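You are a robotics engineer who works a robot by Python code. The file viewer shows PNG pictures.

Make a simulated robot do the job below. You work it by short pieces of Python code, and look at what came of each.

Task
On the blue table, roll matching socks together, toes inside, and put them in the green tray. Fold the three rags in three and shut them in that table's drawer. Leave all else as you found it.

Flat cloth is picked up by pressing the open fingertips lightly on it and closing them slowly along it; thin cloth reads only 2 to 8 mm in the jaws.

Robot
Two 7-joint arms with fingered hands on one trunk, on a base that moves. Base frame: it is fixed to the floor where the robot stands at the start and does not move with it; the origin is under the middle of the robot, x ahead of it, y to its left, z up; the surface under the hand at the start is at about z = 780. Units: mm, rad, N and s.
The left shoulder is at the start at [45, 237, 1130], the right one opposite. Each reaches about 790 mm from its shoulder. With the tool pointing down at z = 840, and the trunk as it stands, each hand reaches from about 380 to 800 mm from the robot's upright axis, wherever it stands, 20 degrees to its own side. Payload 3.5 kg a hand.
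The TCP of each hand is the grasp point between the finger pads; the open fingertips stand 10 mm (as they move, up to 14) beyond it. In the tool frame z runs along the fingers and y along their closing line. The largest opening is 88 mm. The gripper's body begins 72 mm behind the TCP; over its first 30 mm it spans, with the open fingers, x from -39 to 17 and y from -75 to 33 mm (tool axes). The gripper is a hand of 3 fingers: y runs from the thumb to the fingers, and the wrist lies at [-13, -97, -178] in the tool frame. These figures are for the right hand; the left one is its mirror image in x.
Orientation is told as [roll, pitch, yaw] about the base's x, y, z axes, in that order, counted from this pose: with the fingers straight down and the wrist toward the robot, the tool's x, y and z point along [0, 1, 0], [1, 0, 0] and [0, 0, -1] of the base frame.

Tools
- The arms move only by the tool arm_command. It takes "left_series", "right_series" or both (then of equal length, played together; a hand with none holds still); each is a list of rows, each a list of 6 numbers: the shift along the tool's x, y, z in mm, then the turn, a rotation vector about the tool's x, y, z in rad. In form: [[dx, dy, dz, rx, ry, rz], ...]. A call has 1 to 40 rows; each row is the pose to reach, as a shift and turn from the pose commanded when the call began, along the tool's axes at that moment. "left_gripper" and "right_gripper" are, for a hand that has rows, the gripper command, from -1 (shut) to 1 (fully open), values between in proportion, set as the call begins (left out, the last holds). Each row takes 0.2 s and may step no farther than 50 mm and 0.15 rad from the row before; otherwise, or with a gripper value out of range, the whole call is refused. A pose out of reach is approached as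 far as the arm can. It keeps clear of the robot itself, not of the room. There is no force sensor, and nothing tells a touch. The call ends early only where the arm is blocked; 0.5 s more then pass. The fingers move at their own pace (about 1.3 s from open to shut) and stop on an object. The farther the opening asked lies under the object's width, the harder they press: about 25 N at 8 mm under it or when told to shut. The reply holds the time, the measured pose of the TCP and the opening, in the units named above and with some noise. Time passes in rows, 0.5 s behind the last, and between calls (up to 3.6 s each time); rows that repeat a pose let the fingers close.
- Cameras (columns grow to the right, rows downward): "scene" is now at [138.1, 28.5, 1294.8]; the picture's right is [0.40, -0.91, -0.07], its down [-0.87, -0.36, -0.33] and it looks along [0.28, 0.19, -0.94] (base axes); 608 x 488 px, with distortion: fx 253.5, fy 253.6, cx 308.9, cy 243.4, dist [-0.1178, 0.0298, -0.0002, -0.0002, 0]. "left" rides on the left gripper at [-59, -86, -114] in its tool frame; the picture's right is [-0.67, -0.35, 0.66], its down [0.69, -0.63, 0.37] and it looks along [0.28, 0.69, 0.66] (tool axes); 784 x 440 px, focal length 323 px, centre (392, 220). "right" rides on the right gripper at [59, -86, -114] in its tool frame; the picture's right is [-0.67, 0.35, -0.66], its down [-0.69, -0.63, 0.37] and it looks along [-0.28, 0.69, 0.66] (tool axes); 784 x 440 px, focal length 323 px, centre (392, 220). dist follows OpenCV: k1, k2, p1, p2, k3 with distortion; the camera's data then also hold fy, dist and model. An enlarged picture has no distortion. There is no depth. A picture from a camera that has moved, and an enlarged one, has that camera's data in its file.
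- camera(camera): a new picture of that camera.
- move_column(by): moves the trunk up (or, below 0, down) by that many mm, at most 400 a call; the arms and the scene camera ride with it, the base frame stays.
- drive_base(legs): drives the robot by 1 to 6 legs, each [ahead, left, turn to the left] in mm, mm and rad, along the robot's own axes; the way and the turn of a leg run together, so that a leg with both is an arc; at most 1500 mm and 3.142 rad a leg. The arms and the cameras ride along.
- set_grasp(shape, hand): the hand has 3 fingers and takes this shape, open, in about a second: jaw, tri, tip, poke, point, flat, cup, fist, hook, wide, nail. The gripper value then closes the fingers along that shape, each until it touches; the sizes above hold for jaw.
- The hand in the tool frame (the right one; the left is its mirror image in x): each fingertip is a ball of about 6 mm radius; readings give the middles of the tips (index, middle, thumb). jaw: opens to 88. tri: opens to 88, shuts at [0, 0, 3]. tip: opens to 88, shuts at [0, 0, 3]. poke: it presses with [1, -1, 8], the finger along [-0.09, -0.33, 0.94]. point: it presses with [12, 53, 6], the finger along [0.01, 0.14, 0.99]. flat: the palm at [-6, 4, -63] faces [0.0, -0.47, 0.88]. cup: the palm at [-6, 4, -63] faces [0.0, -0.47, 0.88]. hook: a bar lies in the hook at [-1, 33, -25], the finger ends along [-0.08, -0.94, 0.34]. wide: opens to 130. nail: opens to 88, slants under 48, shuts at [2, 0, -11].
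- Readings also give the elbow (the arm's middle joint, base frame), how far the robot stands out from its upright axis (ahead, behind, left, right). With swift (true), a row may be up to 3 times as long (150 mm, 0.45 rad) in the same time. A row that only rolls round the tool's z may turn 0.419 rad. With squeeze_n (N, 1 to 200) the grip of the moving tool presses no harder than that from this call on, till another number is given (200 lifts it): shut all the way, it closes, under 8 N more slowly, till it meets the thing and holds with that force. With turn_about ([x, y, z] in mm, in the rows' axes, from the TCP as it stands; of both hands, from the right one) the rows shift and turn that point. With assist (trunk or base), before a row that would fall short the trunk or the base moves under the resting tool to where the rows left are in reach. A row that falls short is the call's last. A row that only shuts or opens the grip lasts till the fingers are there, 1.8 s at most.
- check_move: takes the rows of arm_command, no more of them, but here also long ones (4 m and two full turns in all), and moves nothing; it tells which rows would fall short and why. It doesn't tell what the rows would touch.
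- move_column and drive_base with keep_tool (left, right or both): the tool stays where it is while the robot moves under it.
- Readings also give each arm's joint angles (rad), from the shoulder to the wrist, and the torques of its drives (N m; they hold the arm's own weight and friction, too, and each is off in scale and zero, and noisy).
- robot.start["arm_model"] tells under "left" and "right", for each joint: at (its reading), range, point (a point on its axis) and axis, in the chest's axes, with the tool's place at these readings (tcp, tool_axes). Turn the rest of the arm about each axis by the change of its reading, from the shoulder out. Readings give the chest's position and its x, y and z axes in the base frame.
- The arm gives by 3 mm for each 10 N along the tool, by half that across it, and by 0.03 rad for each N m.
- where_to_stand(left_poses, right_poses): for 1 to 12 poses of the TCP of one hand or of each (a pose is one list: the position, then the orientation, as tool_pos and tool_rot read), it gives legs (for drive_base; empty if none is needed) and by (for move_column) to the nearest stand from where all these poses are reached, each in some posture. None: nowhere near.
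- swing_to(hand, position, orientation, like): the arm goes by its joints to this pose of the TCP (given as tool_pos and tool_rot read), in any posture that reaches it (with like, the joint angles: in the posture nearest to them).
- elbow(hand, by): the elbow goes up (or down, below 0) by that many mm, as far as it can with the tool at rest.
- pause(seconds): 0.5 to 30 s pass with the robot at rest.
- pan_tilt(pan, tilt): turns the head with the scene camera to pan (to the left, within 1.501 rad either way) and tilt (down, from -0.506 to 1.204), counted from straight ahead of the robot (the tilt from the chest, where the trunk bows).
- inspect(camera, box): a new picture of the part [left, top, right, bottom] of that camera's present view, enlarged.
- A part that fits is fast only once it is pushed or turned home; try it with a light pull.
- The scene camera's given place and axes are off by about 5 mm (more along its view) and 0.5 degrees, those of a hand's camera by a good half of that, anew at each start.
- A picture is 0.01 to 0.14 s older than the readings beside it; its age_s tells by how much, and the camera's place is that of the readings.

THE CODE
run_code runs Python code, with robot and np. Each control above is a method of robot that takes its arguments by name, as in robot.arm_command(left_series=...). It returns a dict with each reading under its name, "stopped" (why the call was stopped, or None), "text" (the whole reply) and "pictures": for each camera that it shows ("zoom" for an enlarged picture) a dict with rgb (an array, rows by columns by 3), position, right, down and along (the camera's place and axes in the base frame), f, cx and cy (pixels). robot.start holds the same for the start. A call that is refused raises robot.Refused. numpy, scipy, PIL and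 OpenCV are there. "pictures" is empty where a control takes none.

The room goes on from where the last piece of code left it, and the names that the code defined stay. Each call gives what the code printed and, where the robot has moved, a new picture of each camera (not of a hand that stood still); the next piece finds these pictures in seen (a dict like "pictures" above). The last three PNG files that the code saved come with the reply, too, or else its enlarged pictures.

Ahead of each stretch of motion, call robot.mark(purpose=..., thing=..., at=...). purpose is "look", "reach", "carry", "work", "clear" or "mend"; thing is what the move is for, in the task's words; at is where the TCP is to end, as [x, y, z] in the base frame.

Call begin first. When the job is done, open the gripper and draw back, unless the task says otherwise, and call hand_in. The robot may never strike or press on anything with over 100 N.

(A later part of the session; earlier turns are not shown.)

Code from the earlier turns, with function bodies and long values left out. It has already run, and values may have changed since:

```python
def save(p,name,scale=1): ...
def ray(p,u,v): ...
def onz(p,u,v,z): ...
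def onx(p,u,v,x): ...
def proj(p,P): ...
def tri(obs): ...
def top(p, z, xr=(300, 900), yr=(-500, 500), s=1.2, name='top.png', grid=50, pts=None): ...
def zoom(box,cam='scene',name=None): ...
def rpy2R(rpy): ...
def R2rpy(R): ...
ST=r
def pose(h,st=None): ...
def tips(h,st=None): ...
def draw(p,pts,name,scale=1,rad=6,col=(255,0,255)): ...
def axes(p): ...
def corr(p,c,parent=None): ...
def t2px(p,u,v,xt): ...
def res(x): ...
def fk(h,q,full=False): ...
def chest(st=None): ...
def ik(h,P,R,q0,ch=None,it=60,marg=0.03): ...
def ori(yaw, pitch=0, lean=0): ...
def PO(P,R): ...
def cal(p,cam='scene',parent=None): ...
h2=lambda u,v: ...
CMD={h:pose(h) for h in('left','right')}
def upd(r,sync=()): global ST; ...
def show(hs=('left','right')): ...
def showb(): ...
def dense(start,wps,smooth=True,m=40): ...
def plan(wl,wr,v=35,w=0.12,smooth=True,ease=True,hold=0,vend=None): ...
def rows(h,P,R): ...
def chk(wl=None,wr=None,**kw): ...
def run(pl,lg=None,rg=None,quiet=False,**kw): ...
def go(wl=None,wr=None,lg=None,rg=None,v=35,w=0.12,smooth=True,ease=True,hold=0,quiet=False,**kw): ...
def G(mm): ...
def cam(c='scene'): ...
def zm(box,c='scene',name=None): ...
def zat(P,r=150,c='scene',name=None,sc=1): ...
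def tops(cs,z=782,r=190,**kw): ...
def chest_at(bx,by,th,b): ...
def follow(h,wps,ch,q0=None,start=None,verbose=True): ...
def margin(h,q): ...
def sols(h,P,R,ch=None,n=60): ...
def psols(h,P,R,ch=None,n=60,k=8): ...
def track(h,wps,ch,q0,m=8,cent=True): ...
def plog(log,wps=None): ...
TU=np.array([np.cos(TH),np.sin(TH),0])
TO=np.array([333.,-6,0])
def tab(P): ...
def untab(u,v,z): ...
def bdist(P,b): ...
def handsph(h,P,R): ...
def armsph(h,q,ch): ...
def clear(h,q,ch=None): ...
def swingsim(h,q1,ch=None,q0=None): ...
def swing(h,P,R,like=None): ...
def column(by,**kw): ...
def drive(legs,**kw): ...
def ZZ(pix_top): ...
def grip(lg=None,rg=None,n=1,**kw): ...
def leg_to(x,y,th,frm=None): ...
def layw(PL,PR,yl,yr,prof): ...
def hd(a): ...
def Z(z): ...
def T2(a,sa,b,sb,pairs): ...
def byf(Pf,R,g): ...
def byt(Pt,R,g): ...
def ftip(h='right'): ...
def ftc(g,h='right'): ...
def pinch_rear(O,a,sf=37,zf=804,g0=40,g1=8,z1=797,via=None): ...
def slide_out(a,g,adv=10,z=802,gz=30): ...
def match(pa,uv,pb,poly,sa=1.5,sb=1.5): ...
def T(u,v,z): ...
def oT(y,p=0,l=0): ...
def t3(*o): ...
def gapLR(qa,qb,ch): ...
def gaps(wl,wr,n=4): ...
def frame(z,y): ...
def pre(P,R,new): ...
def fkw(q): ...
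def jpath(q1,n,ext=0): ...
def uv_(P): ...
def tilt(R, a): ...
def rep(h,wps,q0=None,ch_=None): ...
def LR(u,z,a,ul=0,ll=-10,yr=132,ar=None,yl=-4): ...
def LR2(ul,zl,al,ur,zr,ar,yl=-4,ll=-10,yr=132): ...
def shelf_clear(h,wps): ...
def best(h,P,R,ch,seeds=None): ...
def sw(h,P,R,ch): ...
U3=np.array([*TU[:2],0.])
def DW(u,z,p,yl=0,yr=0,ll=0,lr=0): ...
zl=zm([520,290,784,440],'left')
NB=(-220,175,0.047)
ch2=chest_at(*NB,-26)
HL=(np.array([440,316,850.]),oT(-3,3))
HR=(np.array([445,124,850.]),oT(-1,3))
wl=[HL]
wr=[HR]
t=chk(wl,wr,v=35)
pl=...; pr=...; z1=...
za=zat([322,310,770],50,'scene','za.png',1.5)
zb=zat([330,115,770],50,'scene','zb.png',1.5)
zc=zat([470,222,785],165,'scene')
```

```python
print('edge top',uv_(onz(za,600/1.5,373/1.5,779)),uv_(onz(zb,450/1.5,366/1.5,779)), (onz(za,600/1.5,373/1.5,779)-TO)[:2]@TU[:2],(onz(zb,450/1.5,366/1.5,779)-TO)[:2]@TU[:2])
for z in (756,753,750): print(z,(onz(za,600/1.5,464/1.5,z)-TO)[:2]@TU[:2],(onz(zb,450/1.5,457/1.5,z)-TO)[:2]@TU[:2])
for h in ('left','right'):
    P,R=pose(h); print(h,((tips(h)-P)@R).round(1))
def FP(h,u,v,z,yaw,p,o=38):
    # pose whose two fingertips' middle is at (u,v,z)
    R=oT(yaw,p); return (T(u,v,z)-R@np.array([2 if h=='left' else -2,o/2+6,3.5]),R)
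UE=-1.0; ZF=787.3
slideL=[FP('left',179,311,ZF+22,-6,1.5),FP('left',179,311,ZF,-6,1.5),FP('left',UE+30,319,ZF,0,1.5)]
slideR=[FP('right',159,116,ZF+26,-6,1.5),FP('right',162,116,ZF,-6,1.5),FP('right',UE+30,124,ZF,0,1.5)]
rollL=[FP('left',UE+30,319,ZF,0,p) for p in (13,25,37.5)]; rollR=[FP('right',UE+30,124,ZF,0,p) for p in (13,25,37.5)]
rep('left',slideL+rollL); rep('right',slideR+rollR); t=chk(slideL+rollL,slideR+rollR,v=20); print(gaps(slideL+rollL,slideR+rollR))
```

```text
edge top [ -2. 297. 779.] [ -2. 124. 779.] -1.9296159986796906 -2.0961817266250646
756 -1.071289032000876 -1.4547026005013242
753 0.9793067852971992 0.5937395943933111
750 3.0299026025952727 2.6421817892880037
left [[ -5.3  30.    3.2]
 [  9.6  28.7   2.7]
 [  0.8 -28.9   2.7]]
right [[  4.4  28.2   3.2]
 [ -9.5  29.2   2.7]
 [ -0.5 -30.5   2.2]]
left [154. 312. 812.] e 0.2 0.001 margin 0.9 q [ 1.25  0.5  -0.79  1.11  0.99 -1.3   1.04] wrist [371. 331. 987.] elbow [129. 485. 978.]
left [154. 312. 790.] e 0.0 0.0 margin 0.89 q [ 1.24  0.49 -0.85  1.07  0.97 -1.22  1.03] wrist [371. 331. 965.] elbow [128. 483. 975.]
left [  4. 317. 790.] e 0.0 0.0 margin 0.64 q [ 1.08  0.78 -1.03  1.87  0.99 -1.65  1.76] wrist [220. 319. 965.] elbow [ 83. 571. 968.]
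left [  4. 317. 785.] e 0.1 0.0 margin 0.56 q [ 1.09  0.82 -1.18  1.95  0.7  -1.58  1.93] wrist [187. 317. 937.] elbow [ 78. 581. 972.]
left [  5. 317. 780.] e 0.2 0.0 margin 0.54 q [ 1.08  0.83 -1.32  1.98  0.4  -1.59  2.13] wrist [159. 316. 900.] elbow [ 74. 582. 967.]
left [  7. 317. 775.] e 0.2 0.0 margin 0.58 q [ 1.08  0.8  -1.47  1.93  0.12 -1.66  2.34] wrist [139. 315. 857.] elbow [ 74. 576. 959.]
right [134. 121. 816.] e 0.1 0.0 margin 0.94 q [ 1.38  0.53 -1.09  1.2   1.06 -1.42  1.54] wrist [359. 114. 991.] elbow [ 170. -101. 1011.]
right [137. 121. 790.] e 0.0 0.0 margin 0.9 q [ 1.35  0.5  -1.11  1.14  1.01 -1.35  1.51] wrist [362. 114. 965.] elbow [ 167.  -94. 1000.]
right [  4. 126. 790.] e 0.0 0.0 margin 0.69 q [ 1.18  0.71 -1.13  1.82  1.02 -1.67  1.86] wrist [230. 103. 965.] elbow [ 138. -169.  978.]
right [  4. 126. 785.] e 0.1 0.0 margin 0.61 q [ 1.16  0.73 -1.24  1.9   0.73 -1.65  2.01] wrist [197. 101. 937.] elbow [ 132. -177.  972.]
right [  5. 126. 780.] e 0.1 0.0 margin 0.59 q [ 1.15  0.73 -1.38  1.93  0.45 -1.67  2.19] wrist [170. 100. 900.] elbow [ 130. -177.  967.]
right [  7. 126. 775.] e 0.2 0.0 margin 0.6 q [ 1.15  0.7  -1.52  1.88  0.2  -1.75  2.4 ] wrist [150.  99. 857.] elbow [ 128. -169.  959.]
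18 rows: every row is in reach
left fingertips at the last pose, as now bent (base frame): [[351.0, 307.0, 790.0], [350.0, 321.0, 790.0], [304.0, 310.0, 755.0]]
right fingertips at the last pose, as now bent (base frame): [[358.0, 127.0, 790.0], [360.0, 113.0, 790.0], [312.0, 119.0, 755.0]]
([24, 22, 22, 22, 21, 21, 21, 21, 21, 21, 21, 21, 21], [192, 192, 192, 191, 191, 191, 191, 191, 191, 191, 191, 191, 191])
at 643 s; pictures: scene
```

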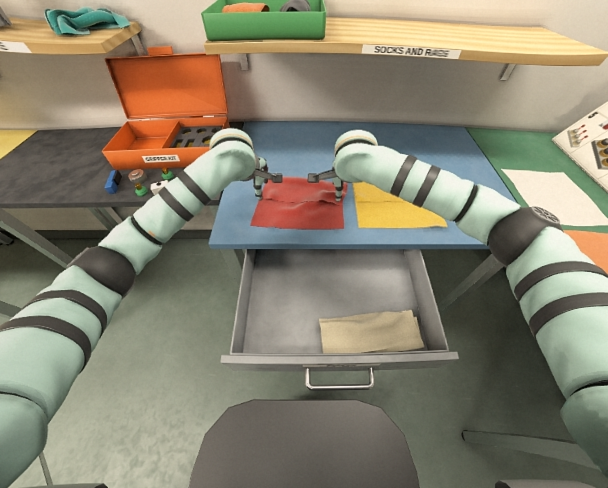

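```python
def FP(h,u,v,z,yaw,p,o=38):
    R=oT(yaw,p); return (T(u,v,z)-R@np.array([2 if h=='left' else -2,o/2+6,3.0]),R)
UE=-2.0; ZF=786.8
wl=[FP('left',178,311,ZF+26,-6,1.5),FP('left',179,311,ZF,-6,1.5)]
wr=[FP('right',158,116,ZF+26,-6,1.5),FP('right',163,116,ZF,-6,1.5)]
robot.mark(purpose='reach',thing='red rag',at=[float(x) for x in wl[-1][0]])
go(wl,wr,lg=G(38),rg=G(38),v=11)
print(tips('left'),tips('right'))
z1=zat([480,130,790],80,'scene','z1.png',1.5)
```

```text
left [471.8 312.6 791.5] rpy [ 0. -1. -3.] err [-0.2  0.1  2.4] [ 0.  0. -0.] gap 37.0 elbow [121.0, 477.0, 959.0] q [ 1.19  0.44 -0.71  1.09  0.9  -1.3   0.99]
right [465.8 121.4 791.6] rpy [-0. -2. -3.] err [0.4 0.4 2.5] [-0.005 -0.005 -0.002] gap 38.3 elbow [166.0, -95.0, 1000.0] q [ 1.35  0.5  -1.1   1.15  1.   -1.36  1.52]
[[496.954 305.931 788.062]
 [497.068 320.549 789.343]
 [446.426 313.973 787.738]] [[490.099 124.458 789.523]
 [489.958 110.242 789.615]
 [441.427 123.03  788.841]]
at 645 s; pictures: scene, right, left, z1.png
```

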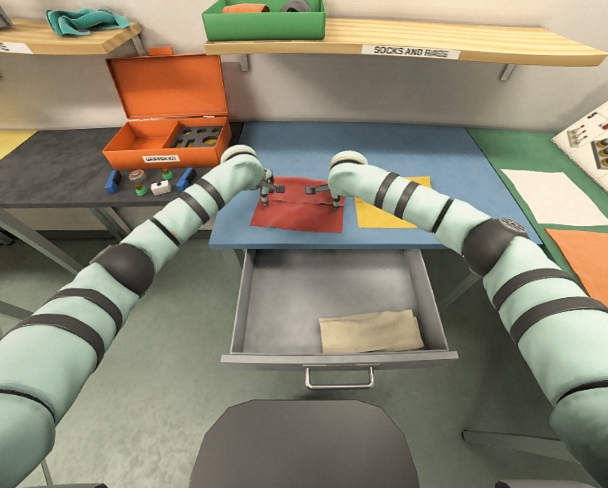

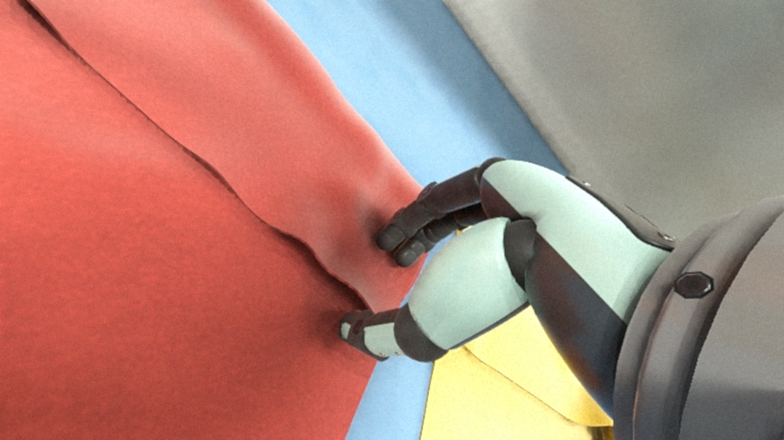

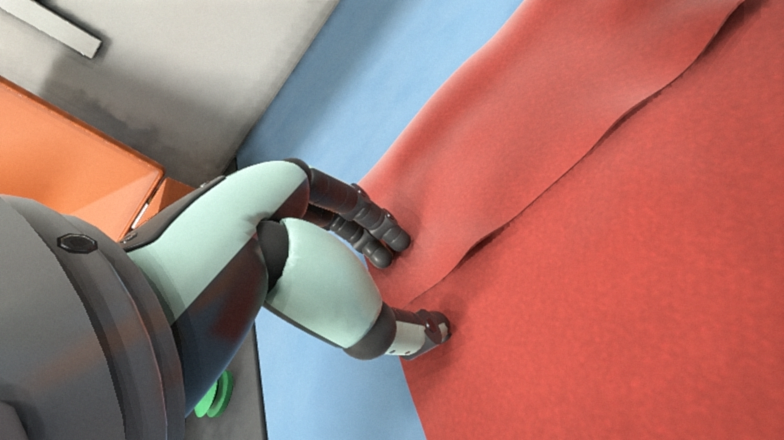

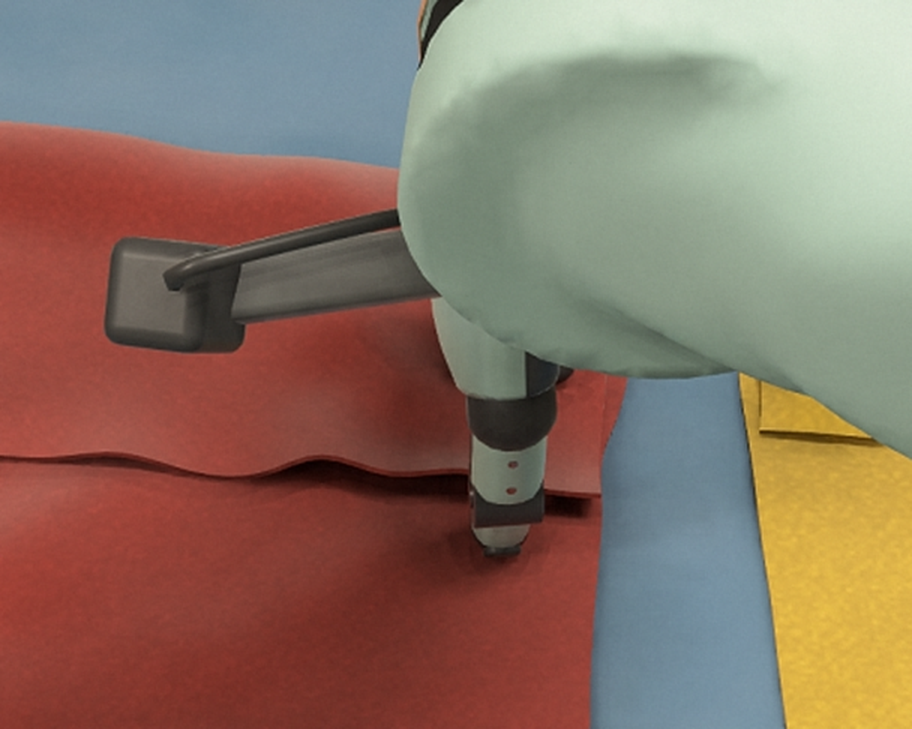

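```python
zc=zat([470,222,785],175,'scene'); top([zc],783,xr=(300,620),yr=(60,370),s=2.8,grid=50,name='top2.png')
pr=cam('right'); pl=cam('left'); top([pl,pr],784,xr=(300,620),yr=(60,370),s=2.8,grid=50,name='top.png')
```

```text
at 645 s; pictures: top2.png, top.png
```

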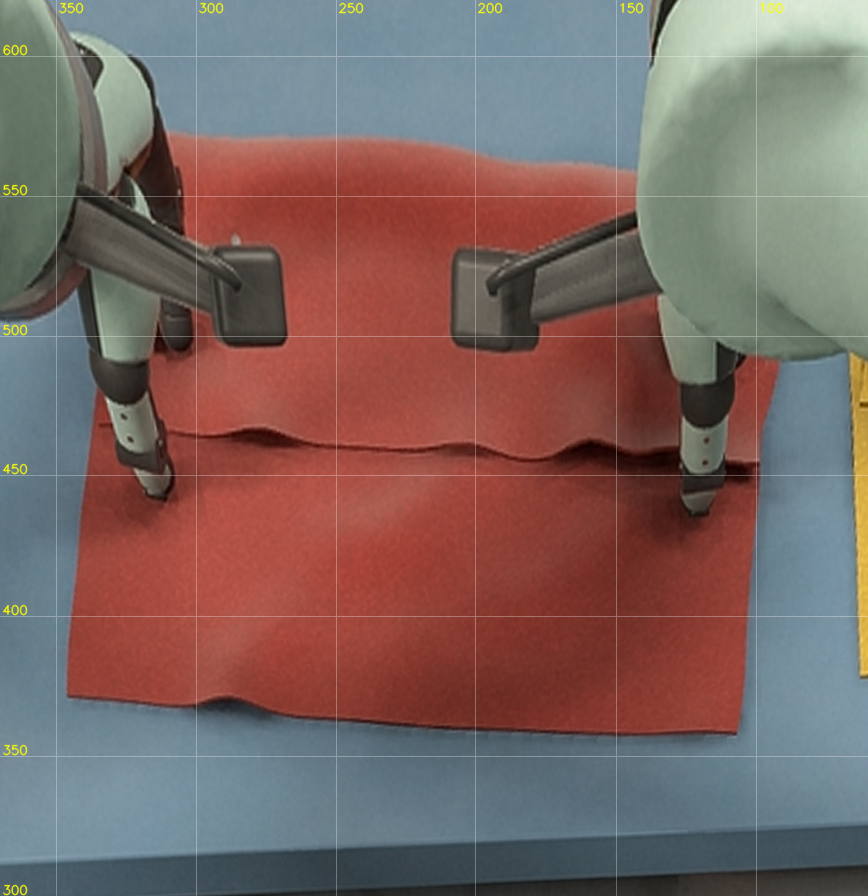

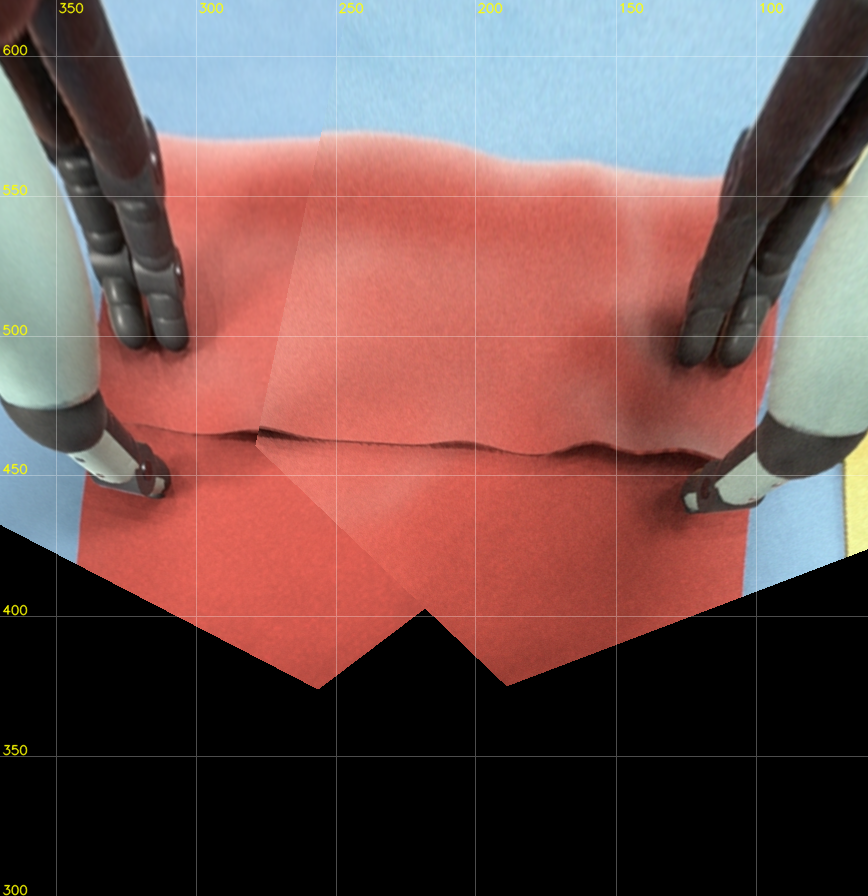

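```python
ZF=787.2; aL,aR=29,32
wl=[FP('left',UE+aL,319,ZF,0,1.5)]; wr=[FP('right',UE+aR,124,ZF,0,1.5)]
robot.mark(purpose='work',thing='red rag',at=[float(x) for x in wl[-1][0]])
go(wl,wr,v=14)
print(tips('left'),tips('right'))
z1=zat([335,222,760],170,'scene','z1.png',1.5)
```

```text
left [320.  310.5 791.1] rpy [ 0. -2.  3.] err [ 0.  -0.2  1.6] [ 0.002 -0.004 -0.003] gap 38.3 elbow [49.0, 542.0, 898.0] q [ 0.86  0.59 -0.71  1.88  0.9  -1.84  1.56]
right [332.7 120.1 791.4] rpy [-0. -2.  2.] err [0.7 0.  1.9] [-0.002 -0.009 -0.005] gap 38.9 elbow [137.0, -169.0, 979.0] q [ 1.18  0.72 -1.13  1.83  1.01 -1.69  1.87]
[[345.716 306.435 787.753]
 [344.335 320.986 789.061]
 [294.198 309.268 788.424]] [[357.266 126.031 789.156]
 [357.868 111.444 789.485]
 [306.94  118.612 788.096]]
at 648 s; pictures: scene, right, left, z1.png
```

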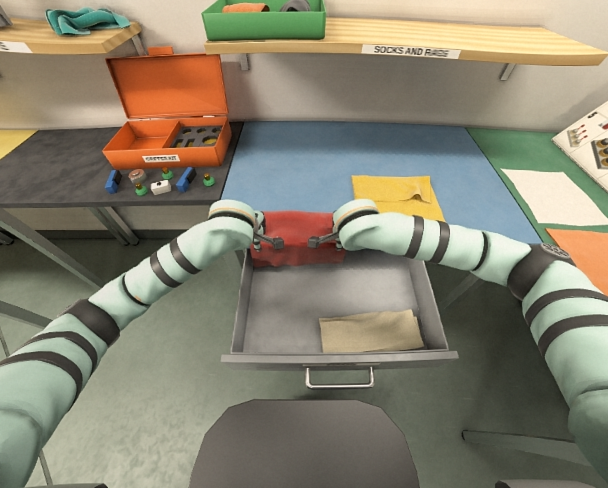

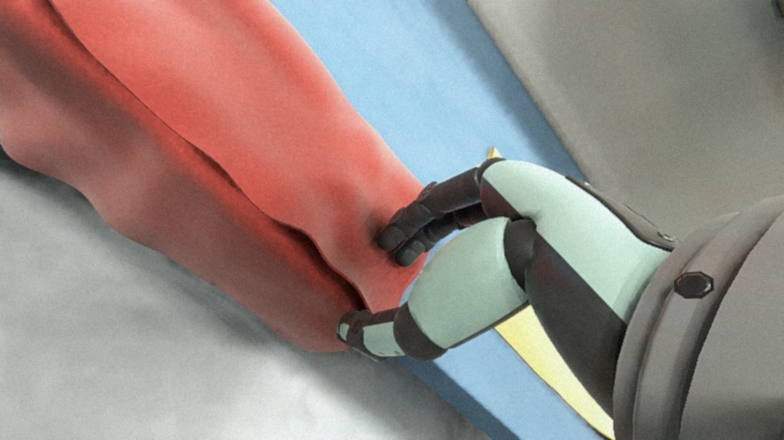

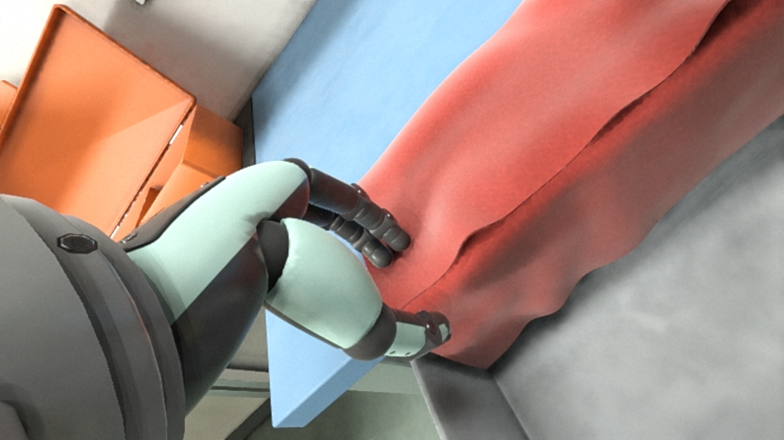

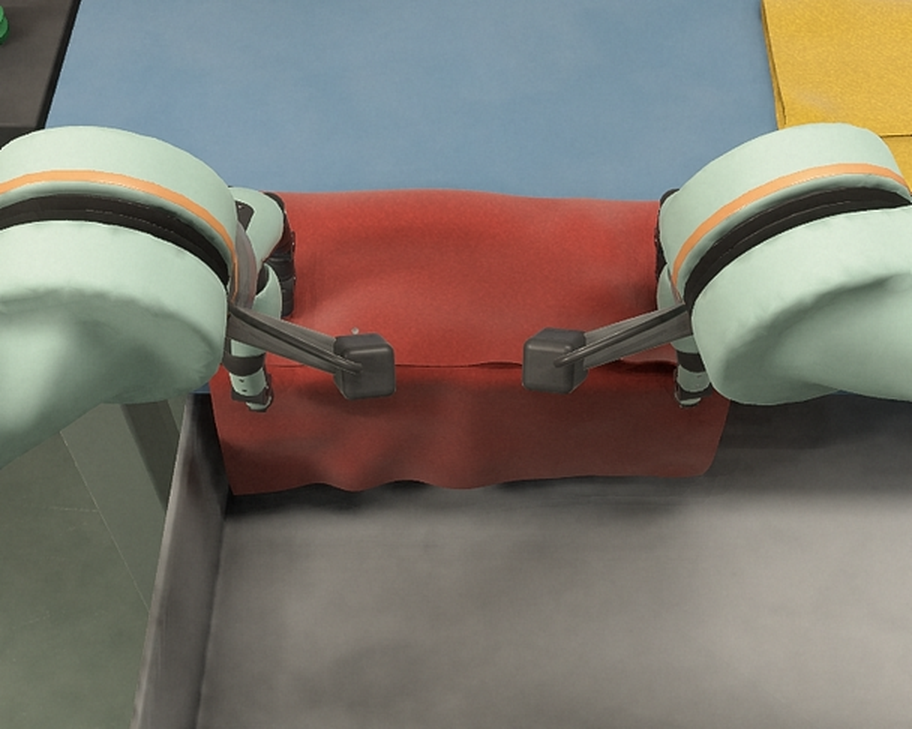

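```python
aL,aR=28,30.5
wl=[FP('left',UE+29-k/3,319,ZF,0,p) for k,p in ((1,12),(2,22.5),(3,33))]; wr=[FP('right',UE+32-k/2,124,ZF,0,p) for k,p in ((1,12),(2,22.5),(3,33))]
robot.mark(purpose='work',thing='red rag',at=[float(x) for x in wl[-1][0]])
go(wl,wr,v=14,w=.09)
for h in ('left','right'): print([uv_(t_) for t_ in tips(h)])
zl=zm([300,150,620,400],'left'); save(zl,'zl.png',1.5)
zr=zm([170,150,490,400],'right'); save(zr,'zr.png',1.5)
```

```text
left [321.3 310.7 777.4] rpy [  0. -33.   3.] err [-0.2 -0.1  1.3] [ 0.002  0.002 -0.001] gap 38.0 elbow [-3.0, 564.0, 870.0] q [ 0.67  0.65 -0.92  1.97  0.   -1.45  1.75]
right [332.4 120.6 777.7] rpy [ -0. -33.   3.] err [-0.6  0.5  1.6] [-0.004  0.002 -0.001] gap 38.6 elbow [104.0, -178.0, 929.0] q [ 1.    0.69 -1.29  1.92  0.2  -1.68  2.14]
[array([ 27., 312., 788.]), array([ 26., 326., 788.]), array([-17., 317., 762.])]
[array([ 28., 131., 788.]), array([ 28., 117., 789.]), array([-15., 126., 762.])]
at 650 s; pictures: scene, right, left, zl.png, zr.png
```

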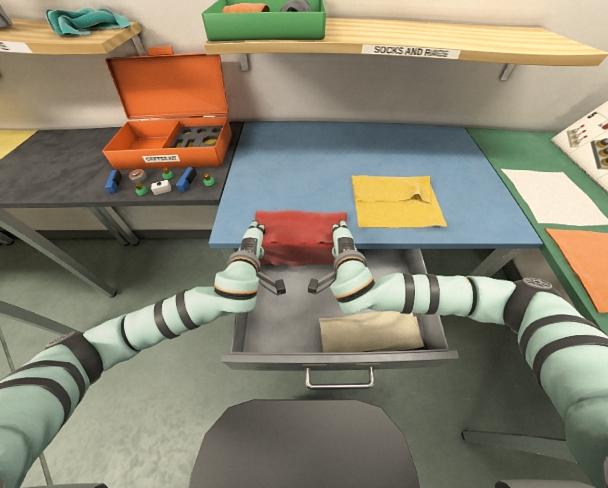

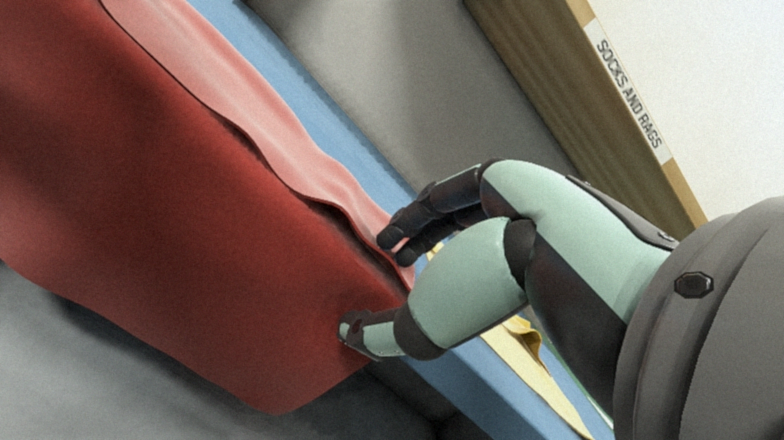

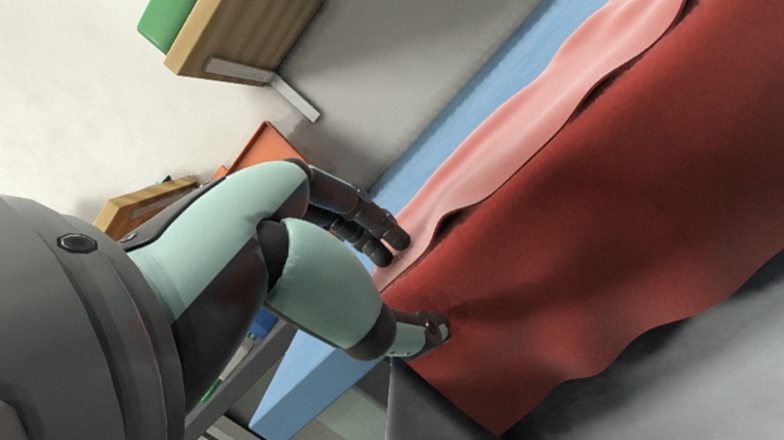

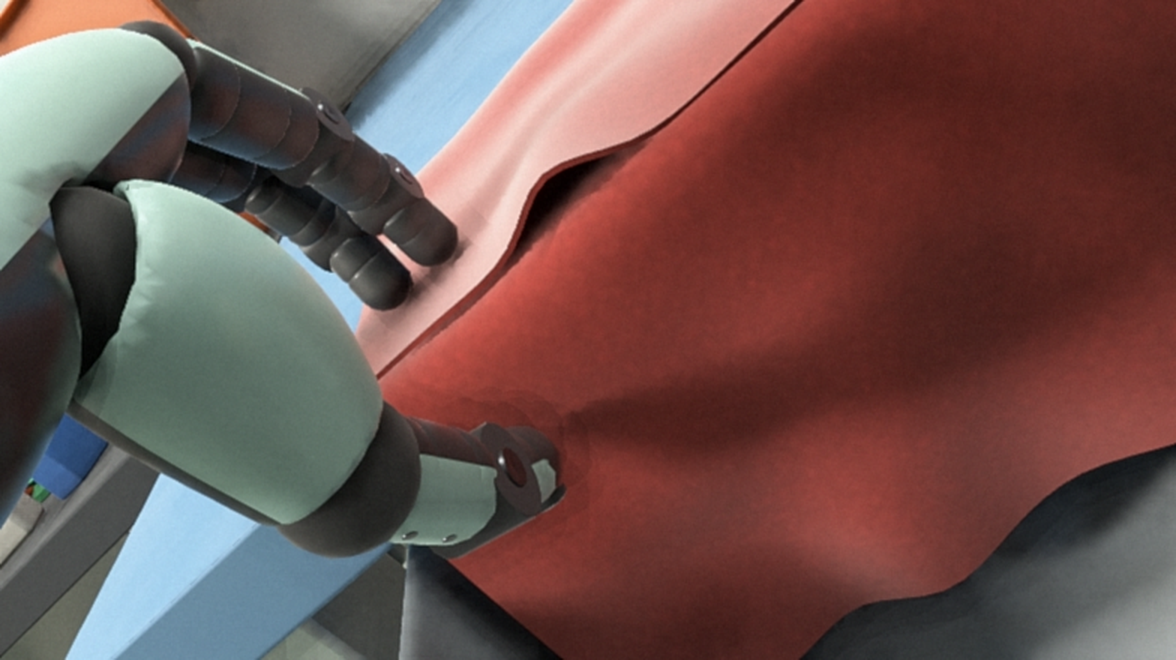

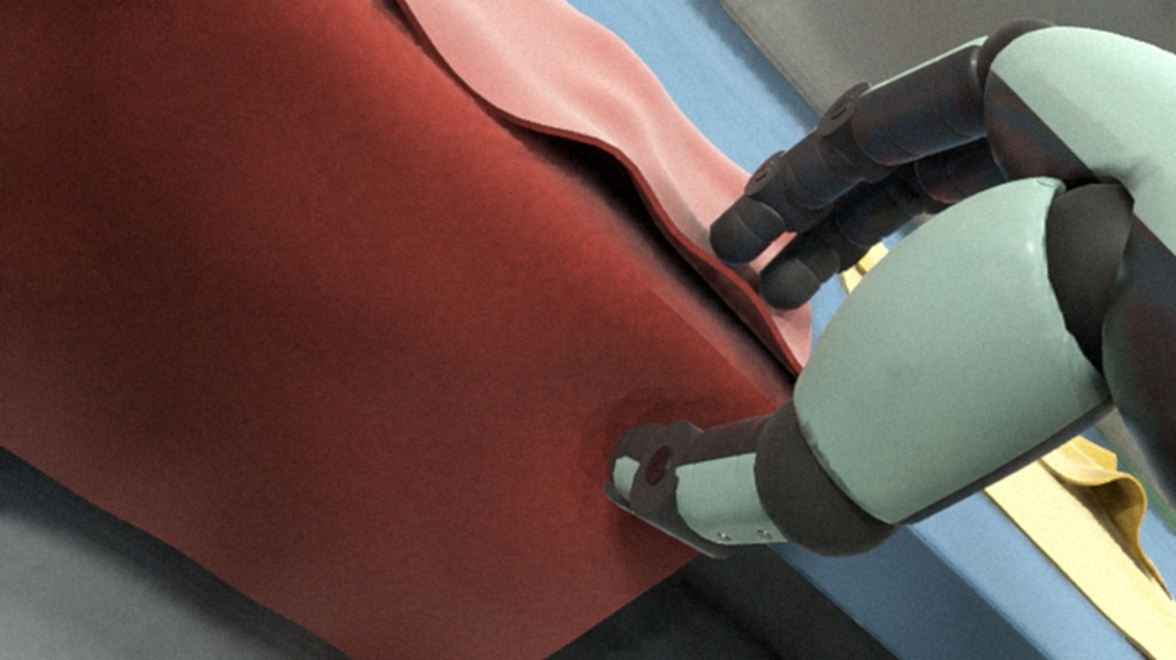

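```python
def CP(h,v,D,p=33):
    R=oT(0,p); s,c=np.sin(np.radians(p)),np.cos(np.radians(p))
    return (T(UE-6+D/2*c-3*s,v+(-2 if h=='left' else 2),ZF+3*c-D/2*s),R)
print(uv_(CMD['left'][0]),uv_(CP('left',319,50)[0]),uv_(CP('left',319,14)[0]))
robot.mark(purpose='work',thing='red rag',at=[float(x) for x in CP('left',319,14)[0]])
go([CP('left',319,50)],[CP('right',124,50)],v=5,ease=False)
for h in ('left','right'): print([uv_(t_) for t_ in tips(h)])
go([CP('left',319,14)],[CP('right',124,14)],lg=-1,rg=-1,v=1.4,ease=False,squeeze_n=7)
for h in ('left','right'): print([uv_(t_) for t_ in tips(h)])
zl=zm([300,150,620,400],'left'); save(zl,'zl.png',1.5)
zr=zm([170,150,490,400],'right'); save(zr,'zr.png',1.5)
z1=zat([335,222,760],170,'scene','z1.png',1.5)
```

```text
[  3. 317. 776.] [ 11. 317. 776.] [ -4. 317. 786.]
left [328.  311.3 777.8] rpy [  0. -33.   3.] err [-1.4  0.1  1.7] [ 0.002  0.002 -0.002] gap 38.0 elbow [2.0, 563.0, 873.0] q [ 0.69  0.64 -0.92  1.94  0.01 -1.44  1.74]
right [336.9 120.7 777.7] rpy [ -0. -33.   3.] err [-1.5  0.3  1.6] [-0.006 -0.002 -0.002] gap 38.3 elbow [107.0, -177.0, 933.0] q [ 1.02  0.69 -1.31  1.9   0.2  -1.67  2.16]
[array([ 33., 312., 788.]), array([ 32., 326., 789.]), array([-11., 317., 762.])]
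[array([ 32., 131., 789.]), array([ 34., 117., 789.]), array([-11., 126., 762.])]
left [313.8 310.3 787. ] rpy [  0. -33.   3.] err [-0.5 -0.2  1.1] [ 0.002  0.    -0.002] gap 11.6 elbow [-6.0, 565.0, 869.0] q [ 0.65  0.65 -0.9   2.01  0.02 -1.49  1.73]
right [322.5 119.6 786.1] rpy [ -0. -33.   3.] err [-0.8 -0.1  0.2] [-0.003 -0.003 -0.002] gap 18.5 elbow [101.0, -182.0, 928.0] q [ 0.99  0.7  -1.28  1.97  0.22 -1.73  2.15]
[array([  4., 311., 789.]), array([  9., 326., 792.]), array([-10., 316., 781.])]
[array([  7., 132., 790.]), array([ 15., 118., 795.]), array([ -7., 127., 784.])]
at 655 s; pictures: scene, right, left, zl.png, zr.png, z1.png
```

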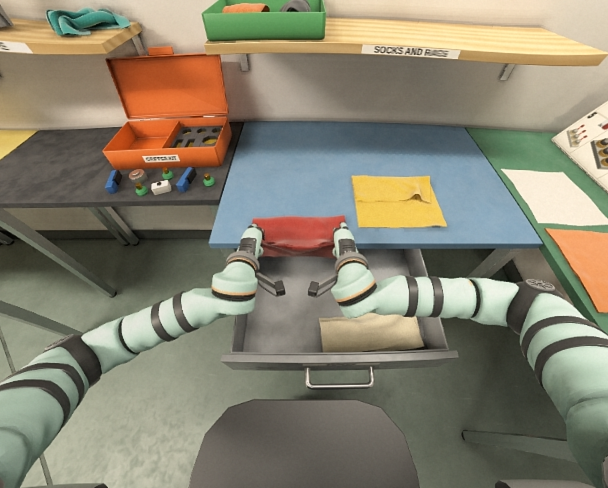

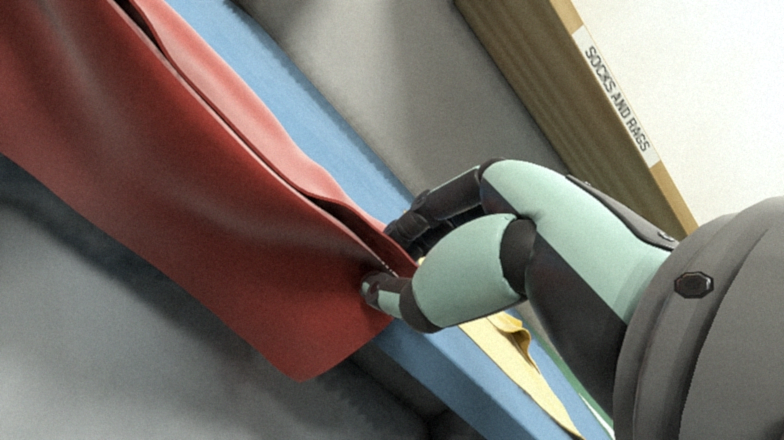

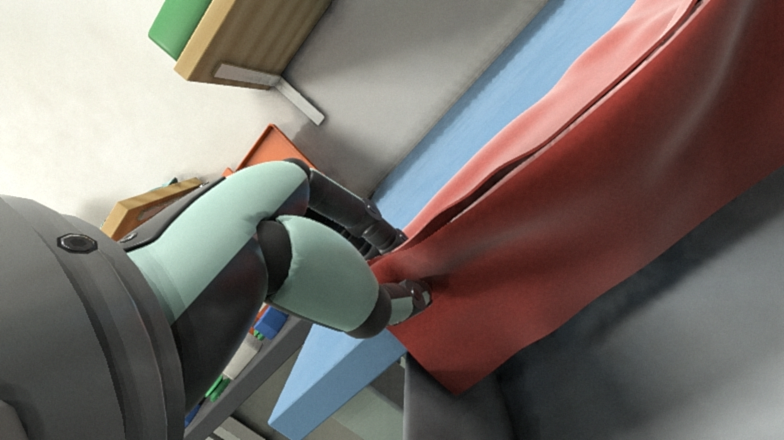

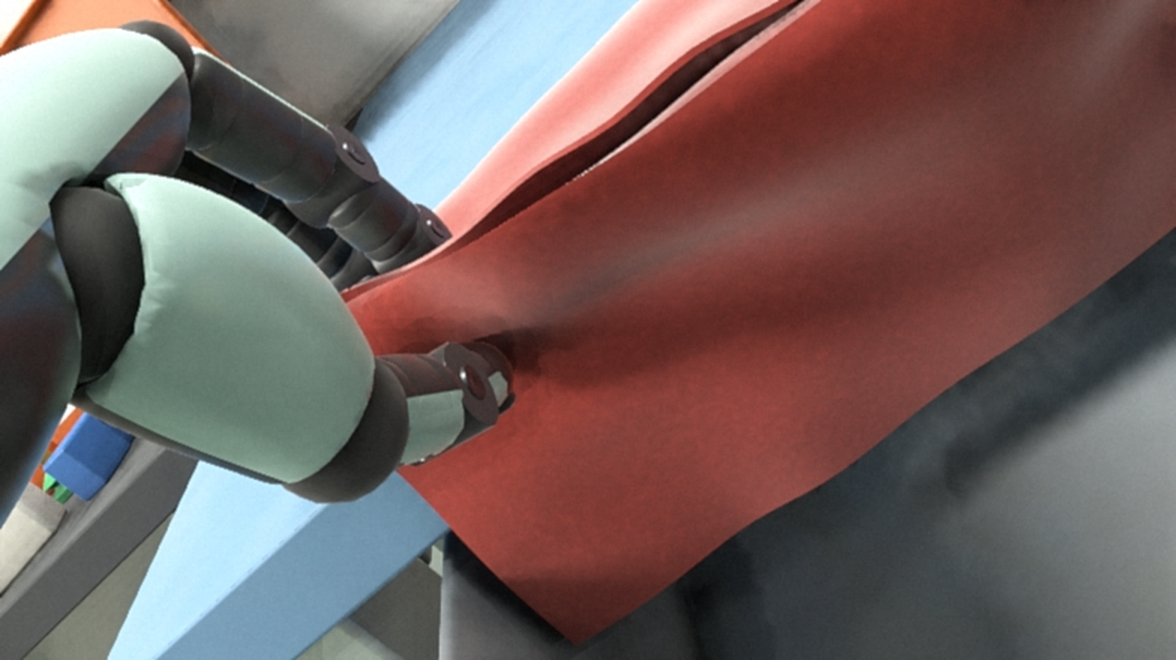

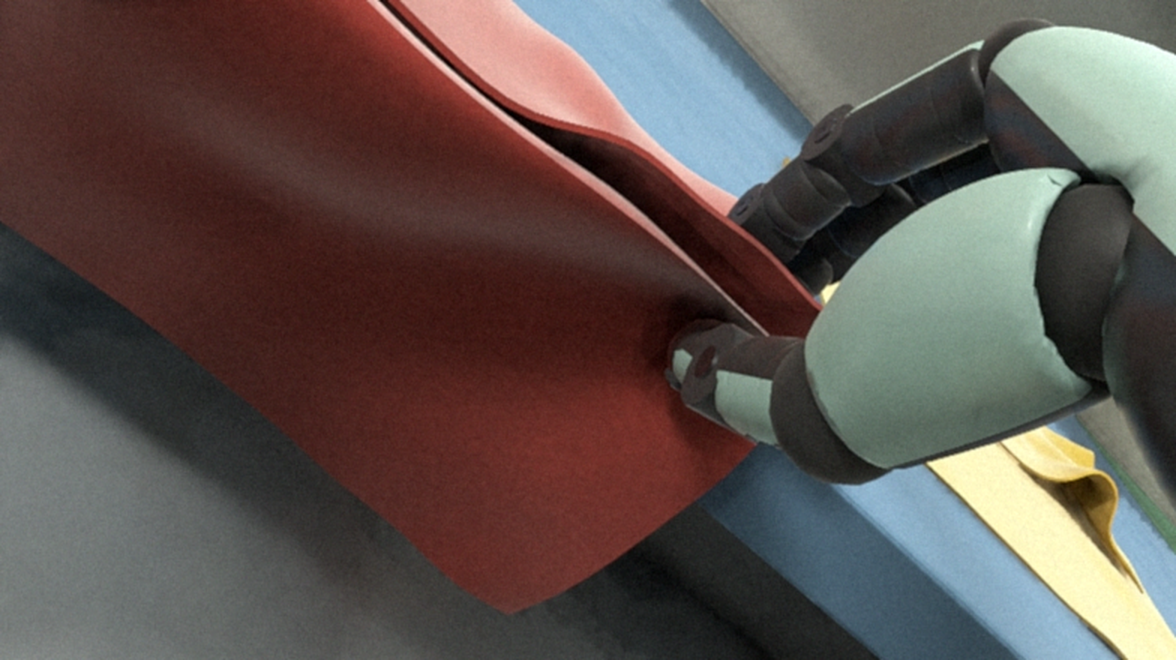

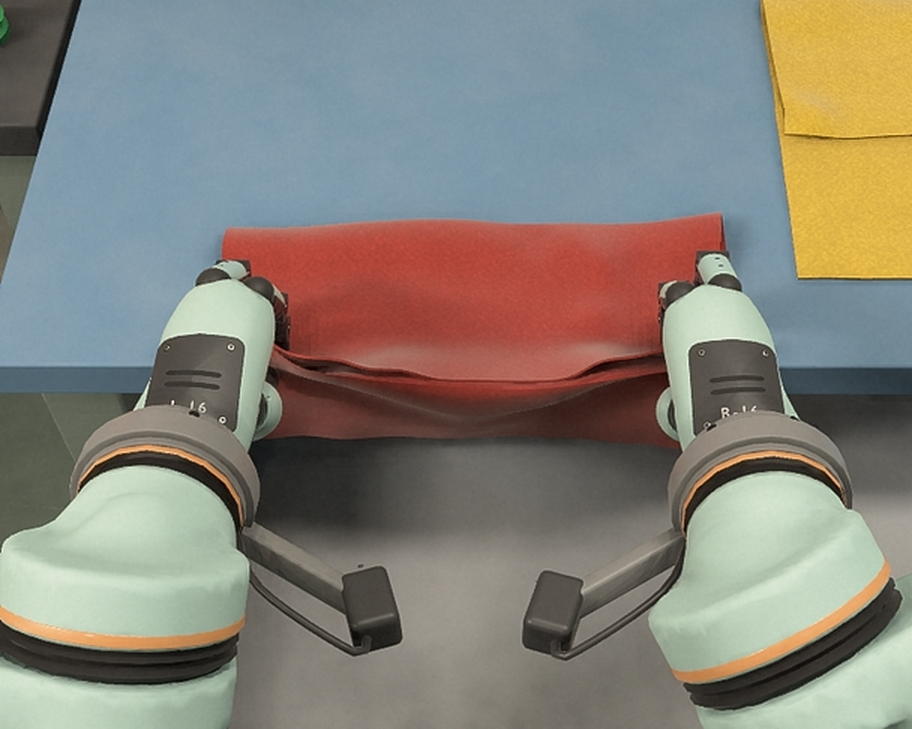

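```python
PL_,RL_=CMD['left']; PR_,RR_=CMD['right']; d=-2.2*U3+[0,0,1.8]
go([(PL_+d,RL_)],[(PR_+d,RR_)],lg=-1,rg=-1,v=1.0,ease=False,hold=2,squeeze_n=20)
vL,vR=318,125
S_=[DW(-45,800,33),DW(-100,796,33),DW(-84,752,30,ll=-4)]
wl=[s[0] for s in S_]; wr=[s[1] for s in S_]
t=chk(wl,wr,v=16); print(gaps(wl,wr))
if 'short' not in t and ST['left_finger_gap']<5 and ST['right_finger_gap']<5:
    robot.mark(purpose='carry',thing='red rag',at=[float(x) for x in T(-140,vL,682)])
    go(wl,wr,v=16)
    z1=zat([240,222,720],170,'scene','z1.png',1.5)
    pl=cam('left'); save(pl,'l.png',1.5); pr=cam('right'); save(pr,'r.png',1.5)
```

```text
left [311.3 310.6 788.7] rpy [  0. -33.   3.] err [-0.8  0.2  1. ] [ 0.002  0.    -0.001] gap 6.6 elbow [-8.0, 566.0, 868.0] q [ 0.65  0.65 -0.9   2.03  0.02 -1.5   1.73]
right [320.8 119.5 788.3] rpy [ -0. -33.   3.] err [-0.3 -0.1  0.6] [-0.004 -0.003 -0.001] gap 11.2 elbow [101.0, -183.0, 928.0] q [ 0.99  0.7  -1.28  1.98  0.22 -1.74  2.14]
10 rows: every row is in reach
left fingertips at the last pose, as now bent (base frame): [[242.0, 301.0, 753.0], [242.0, 318.0, 755.0], [230.0, 305.0, 748.0]]
right fingertips at the last pose, as now bent (base frame): [[255.0, 120.0, 756.0], [257.0, 107.0, 758.0], [243.0, 115.0, 752.0]]
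([22, 23, 23, 24, 26, 27], [192, 193, 193, 193, 193, 193])
at 656 s; pictures: scene, right
```

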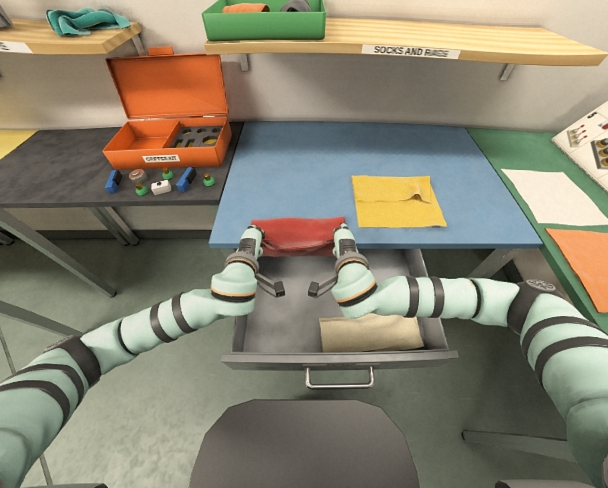

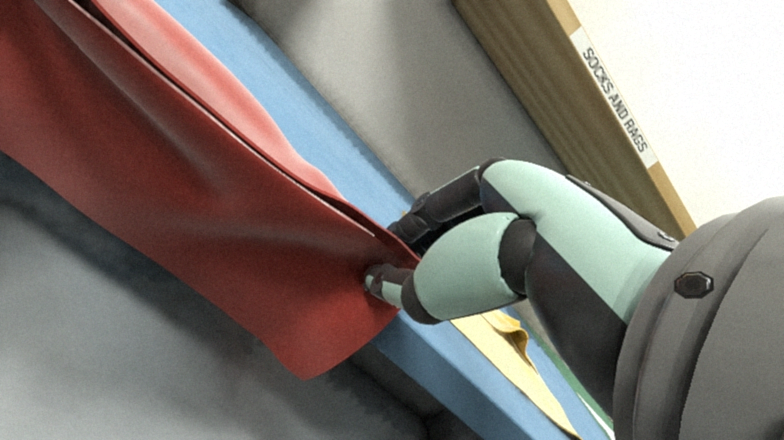

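```python
for h in ('left','right'):
    P,R=pose(h); tp=tips(h); print(h,((tp-P)@R).round(1).tolist(),[uv_(t_).tolist() for t_ in tp],np.linalg.norm(tp[:2]-tp[2],axis=1).round(1))
zl=zm([330,180,530,360],'left'); save(zl,'zl.png',1.5)
zr=zm([280,180,480,360],'right'); save(zr,'zr.png',1.5)
```

```text
left [[-6.7, 6.4, 2.7], [9.1, 9.3, 1.7], [-1.4, -6.0, 1.1]] [[0.0, 311.0, 790.0], [2.0, 326.0, 792.0], [-11.0, 316.0, 785.0]] [13.6 18.6]
right [[4.1, 12.4, 1.8], [-8.6, 15.2, 1.1], [1.2, -0.4, -0.2]] [[5.0, 130.0, 794.0], [7.0, 117.0, 796.0], [-7.0, 127.0, 788.0]] [13.3 18.5]
at 656 s; pictures: zl.png, zr.png
```

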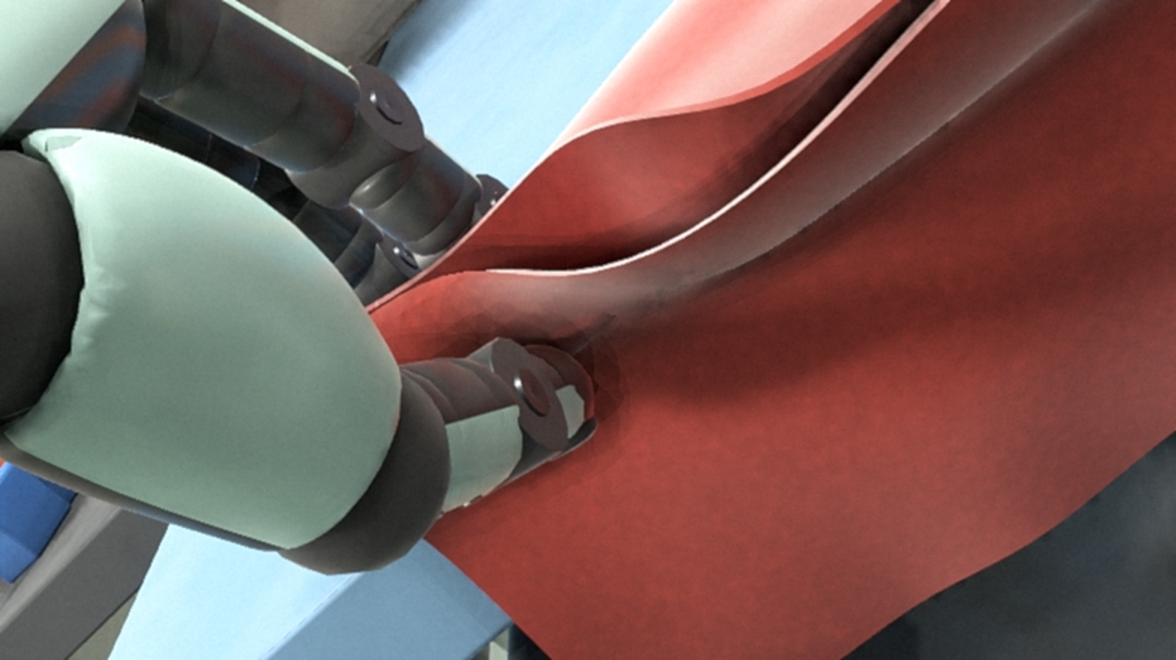

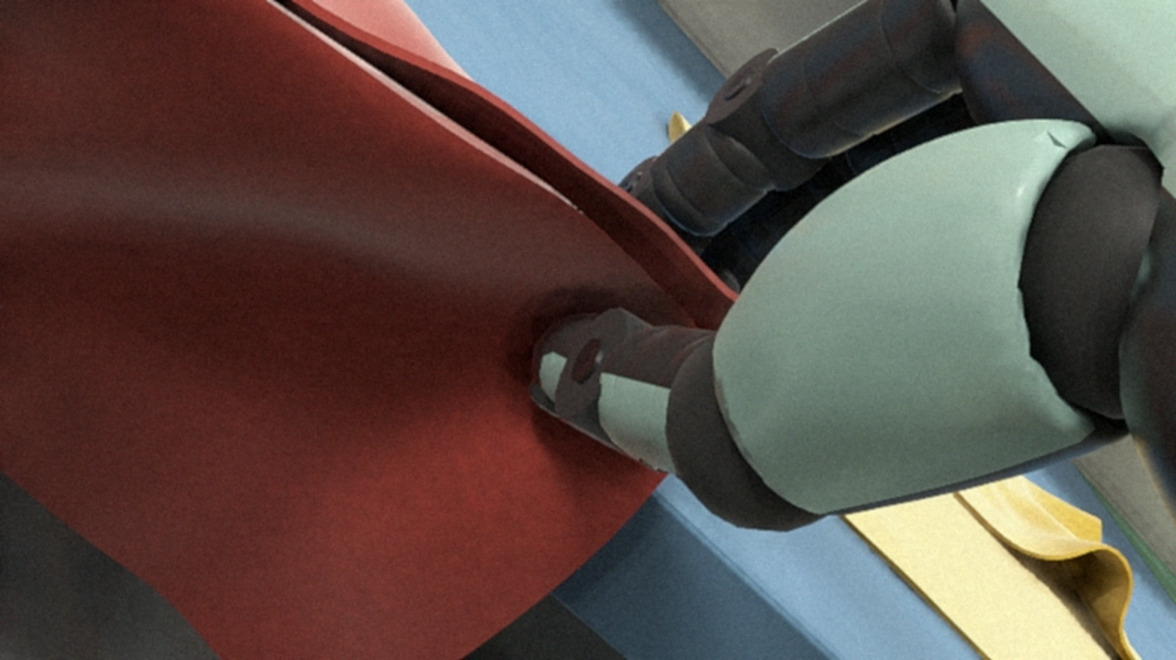

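```python
robot.mark(purpose='carry',thing='red rag',at=[float(x) for x in T(-140,vL,682)])
go(wl,wr,v=16)
z1=zat([240,222,720],170,'scene','z1.png',1.5)
pl=cam('left'); save(pl,'l.png',1.5); pr=cam('right'); save(pr,'r.png',1.5)
```

```text
left [234.  307.9 751.7] rpy [ -5. -30.   5.] err [-0.1  0.2 -0.3] [0.001 0.    0.   ] gap 3.0 elbow [-61.0, 581.0, 852.0] q [ 0.47  0.68 -0.99  2.17 -0.09 -1.54  1.85]
right [243.2 115.3 751.6] rpy [ -0. -30.   3.] err [-0.   0.4 -0.4] [-0.004 -0.002 -0.001] gap 10.9 elbow [65.0, -190.0, 893.0] q [ 0.83  0.68 -1.35  2.11  0.16 -1.9   2.22]
at 660 s; pictures: scene, right, left, z1.png, l.png, r.png
```

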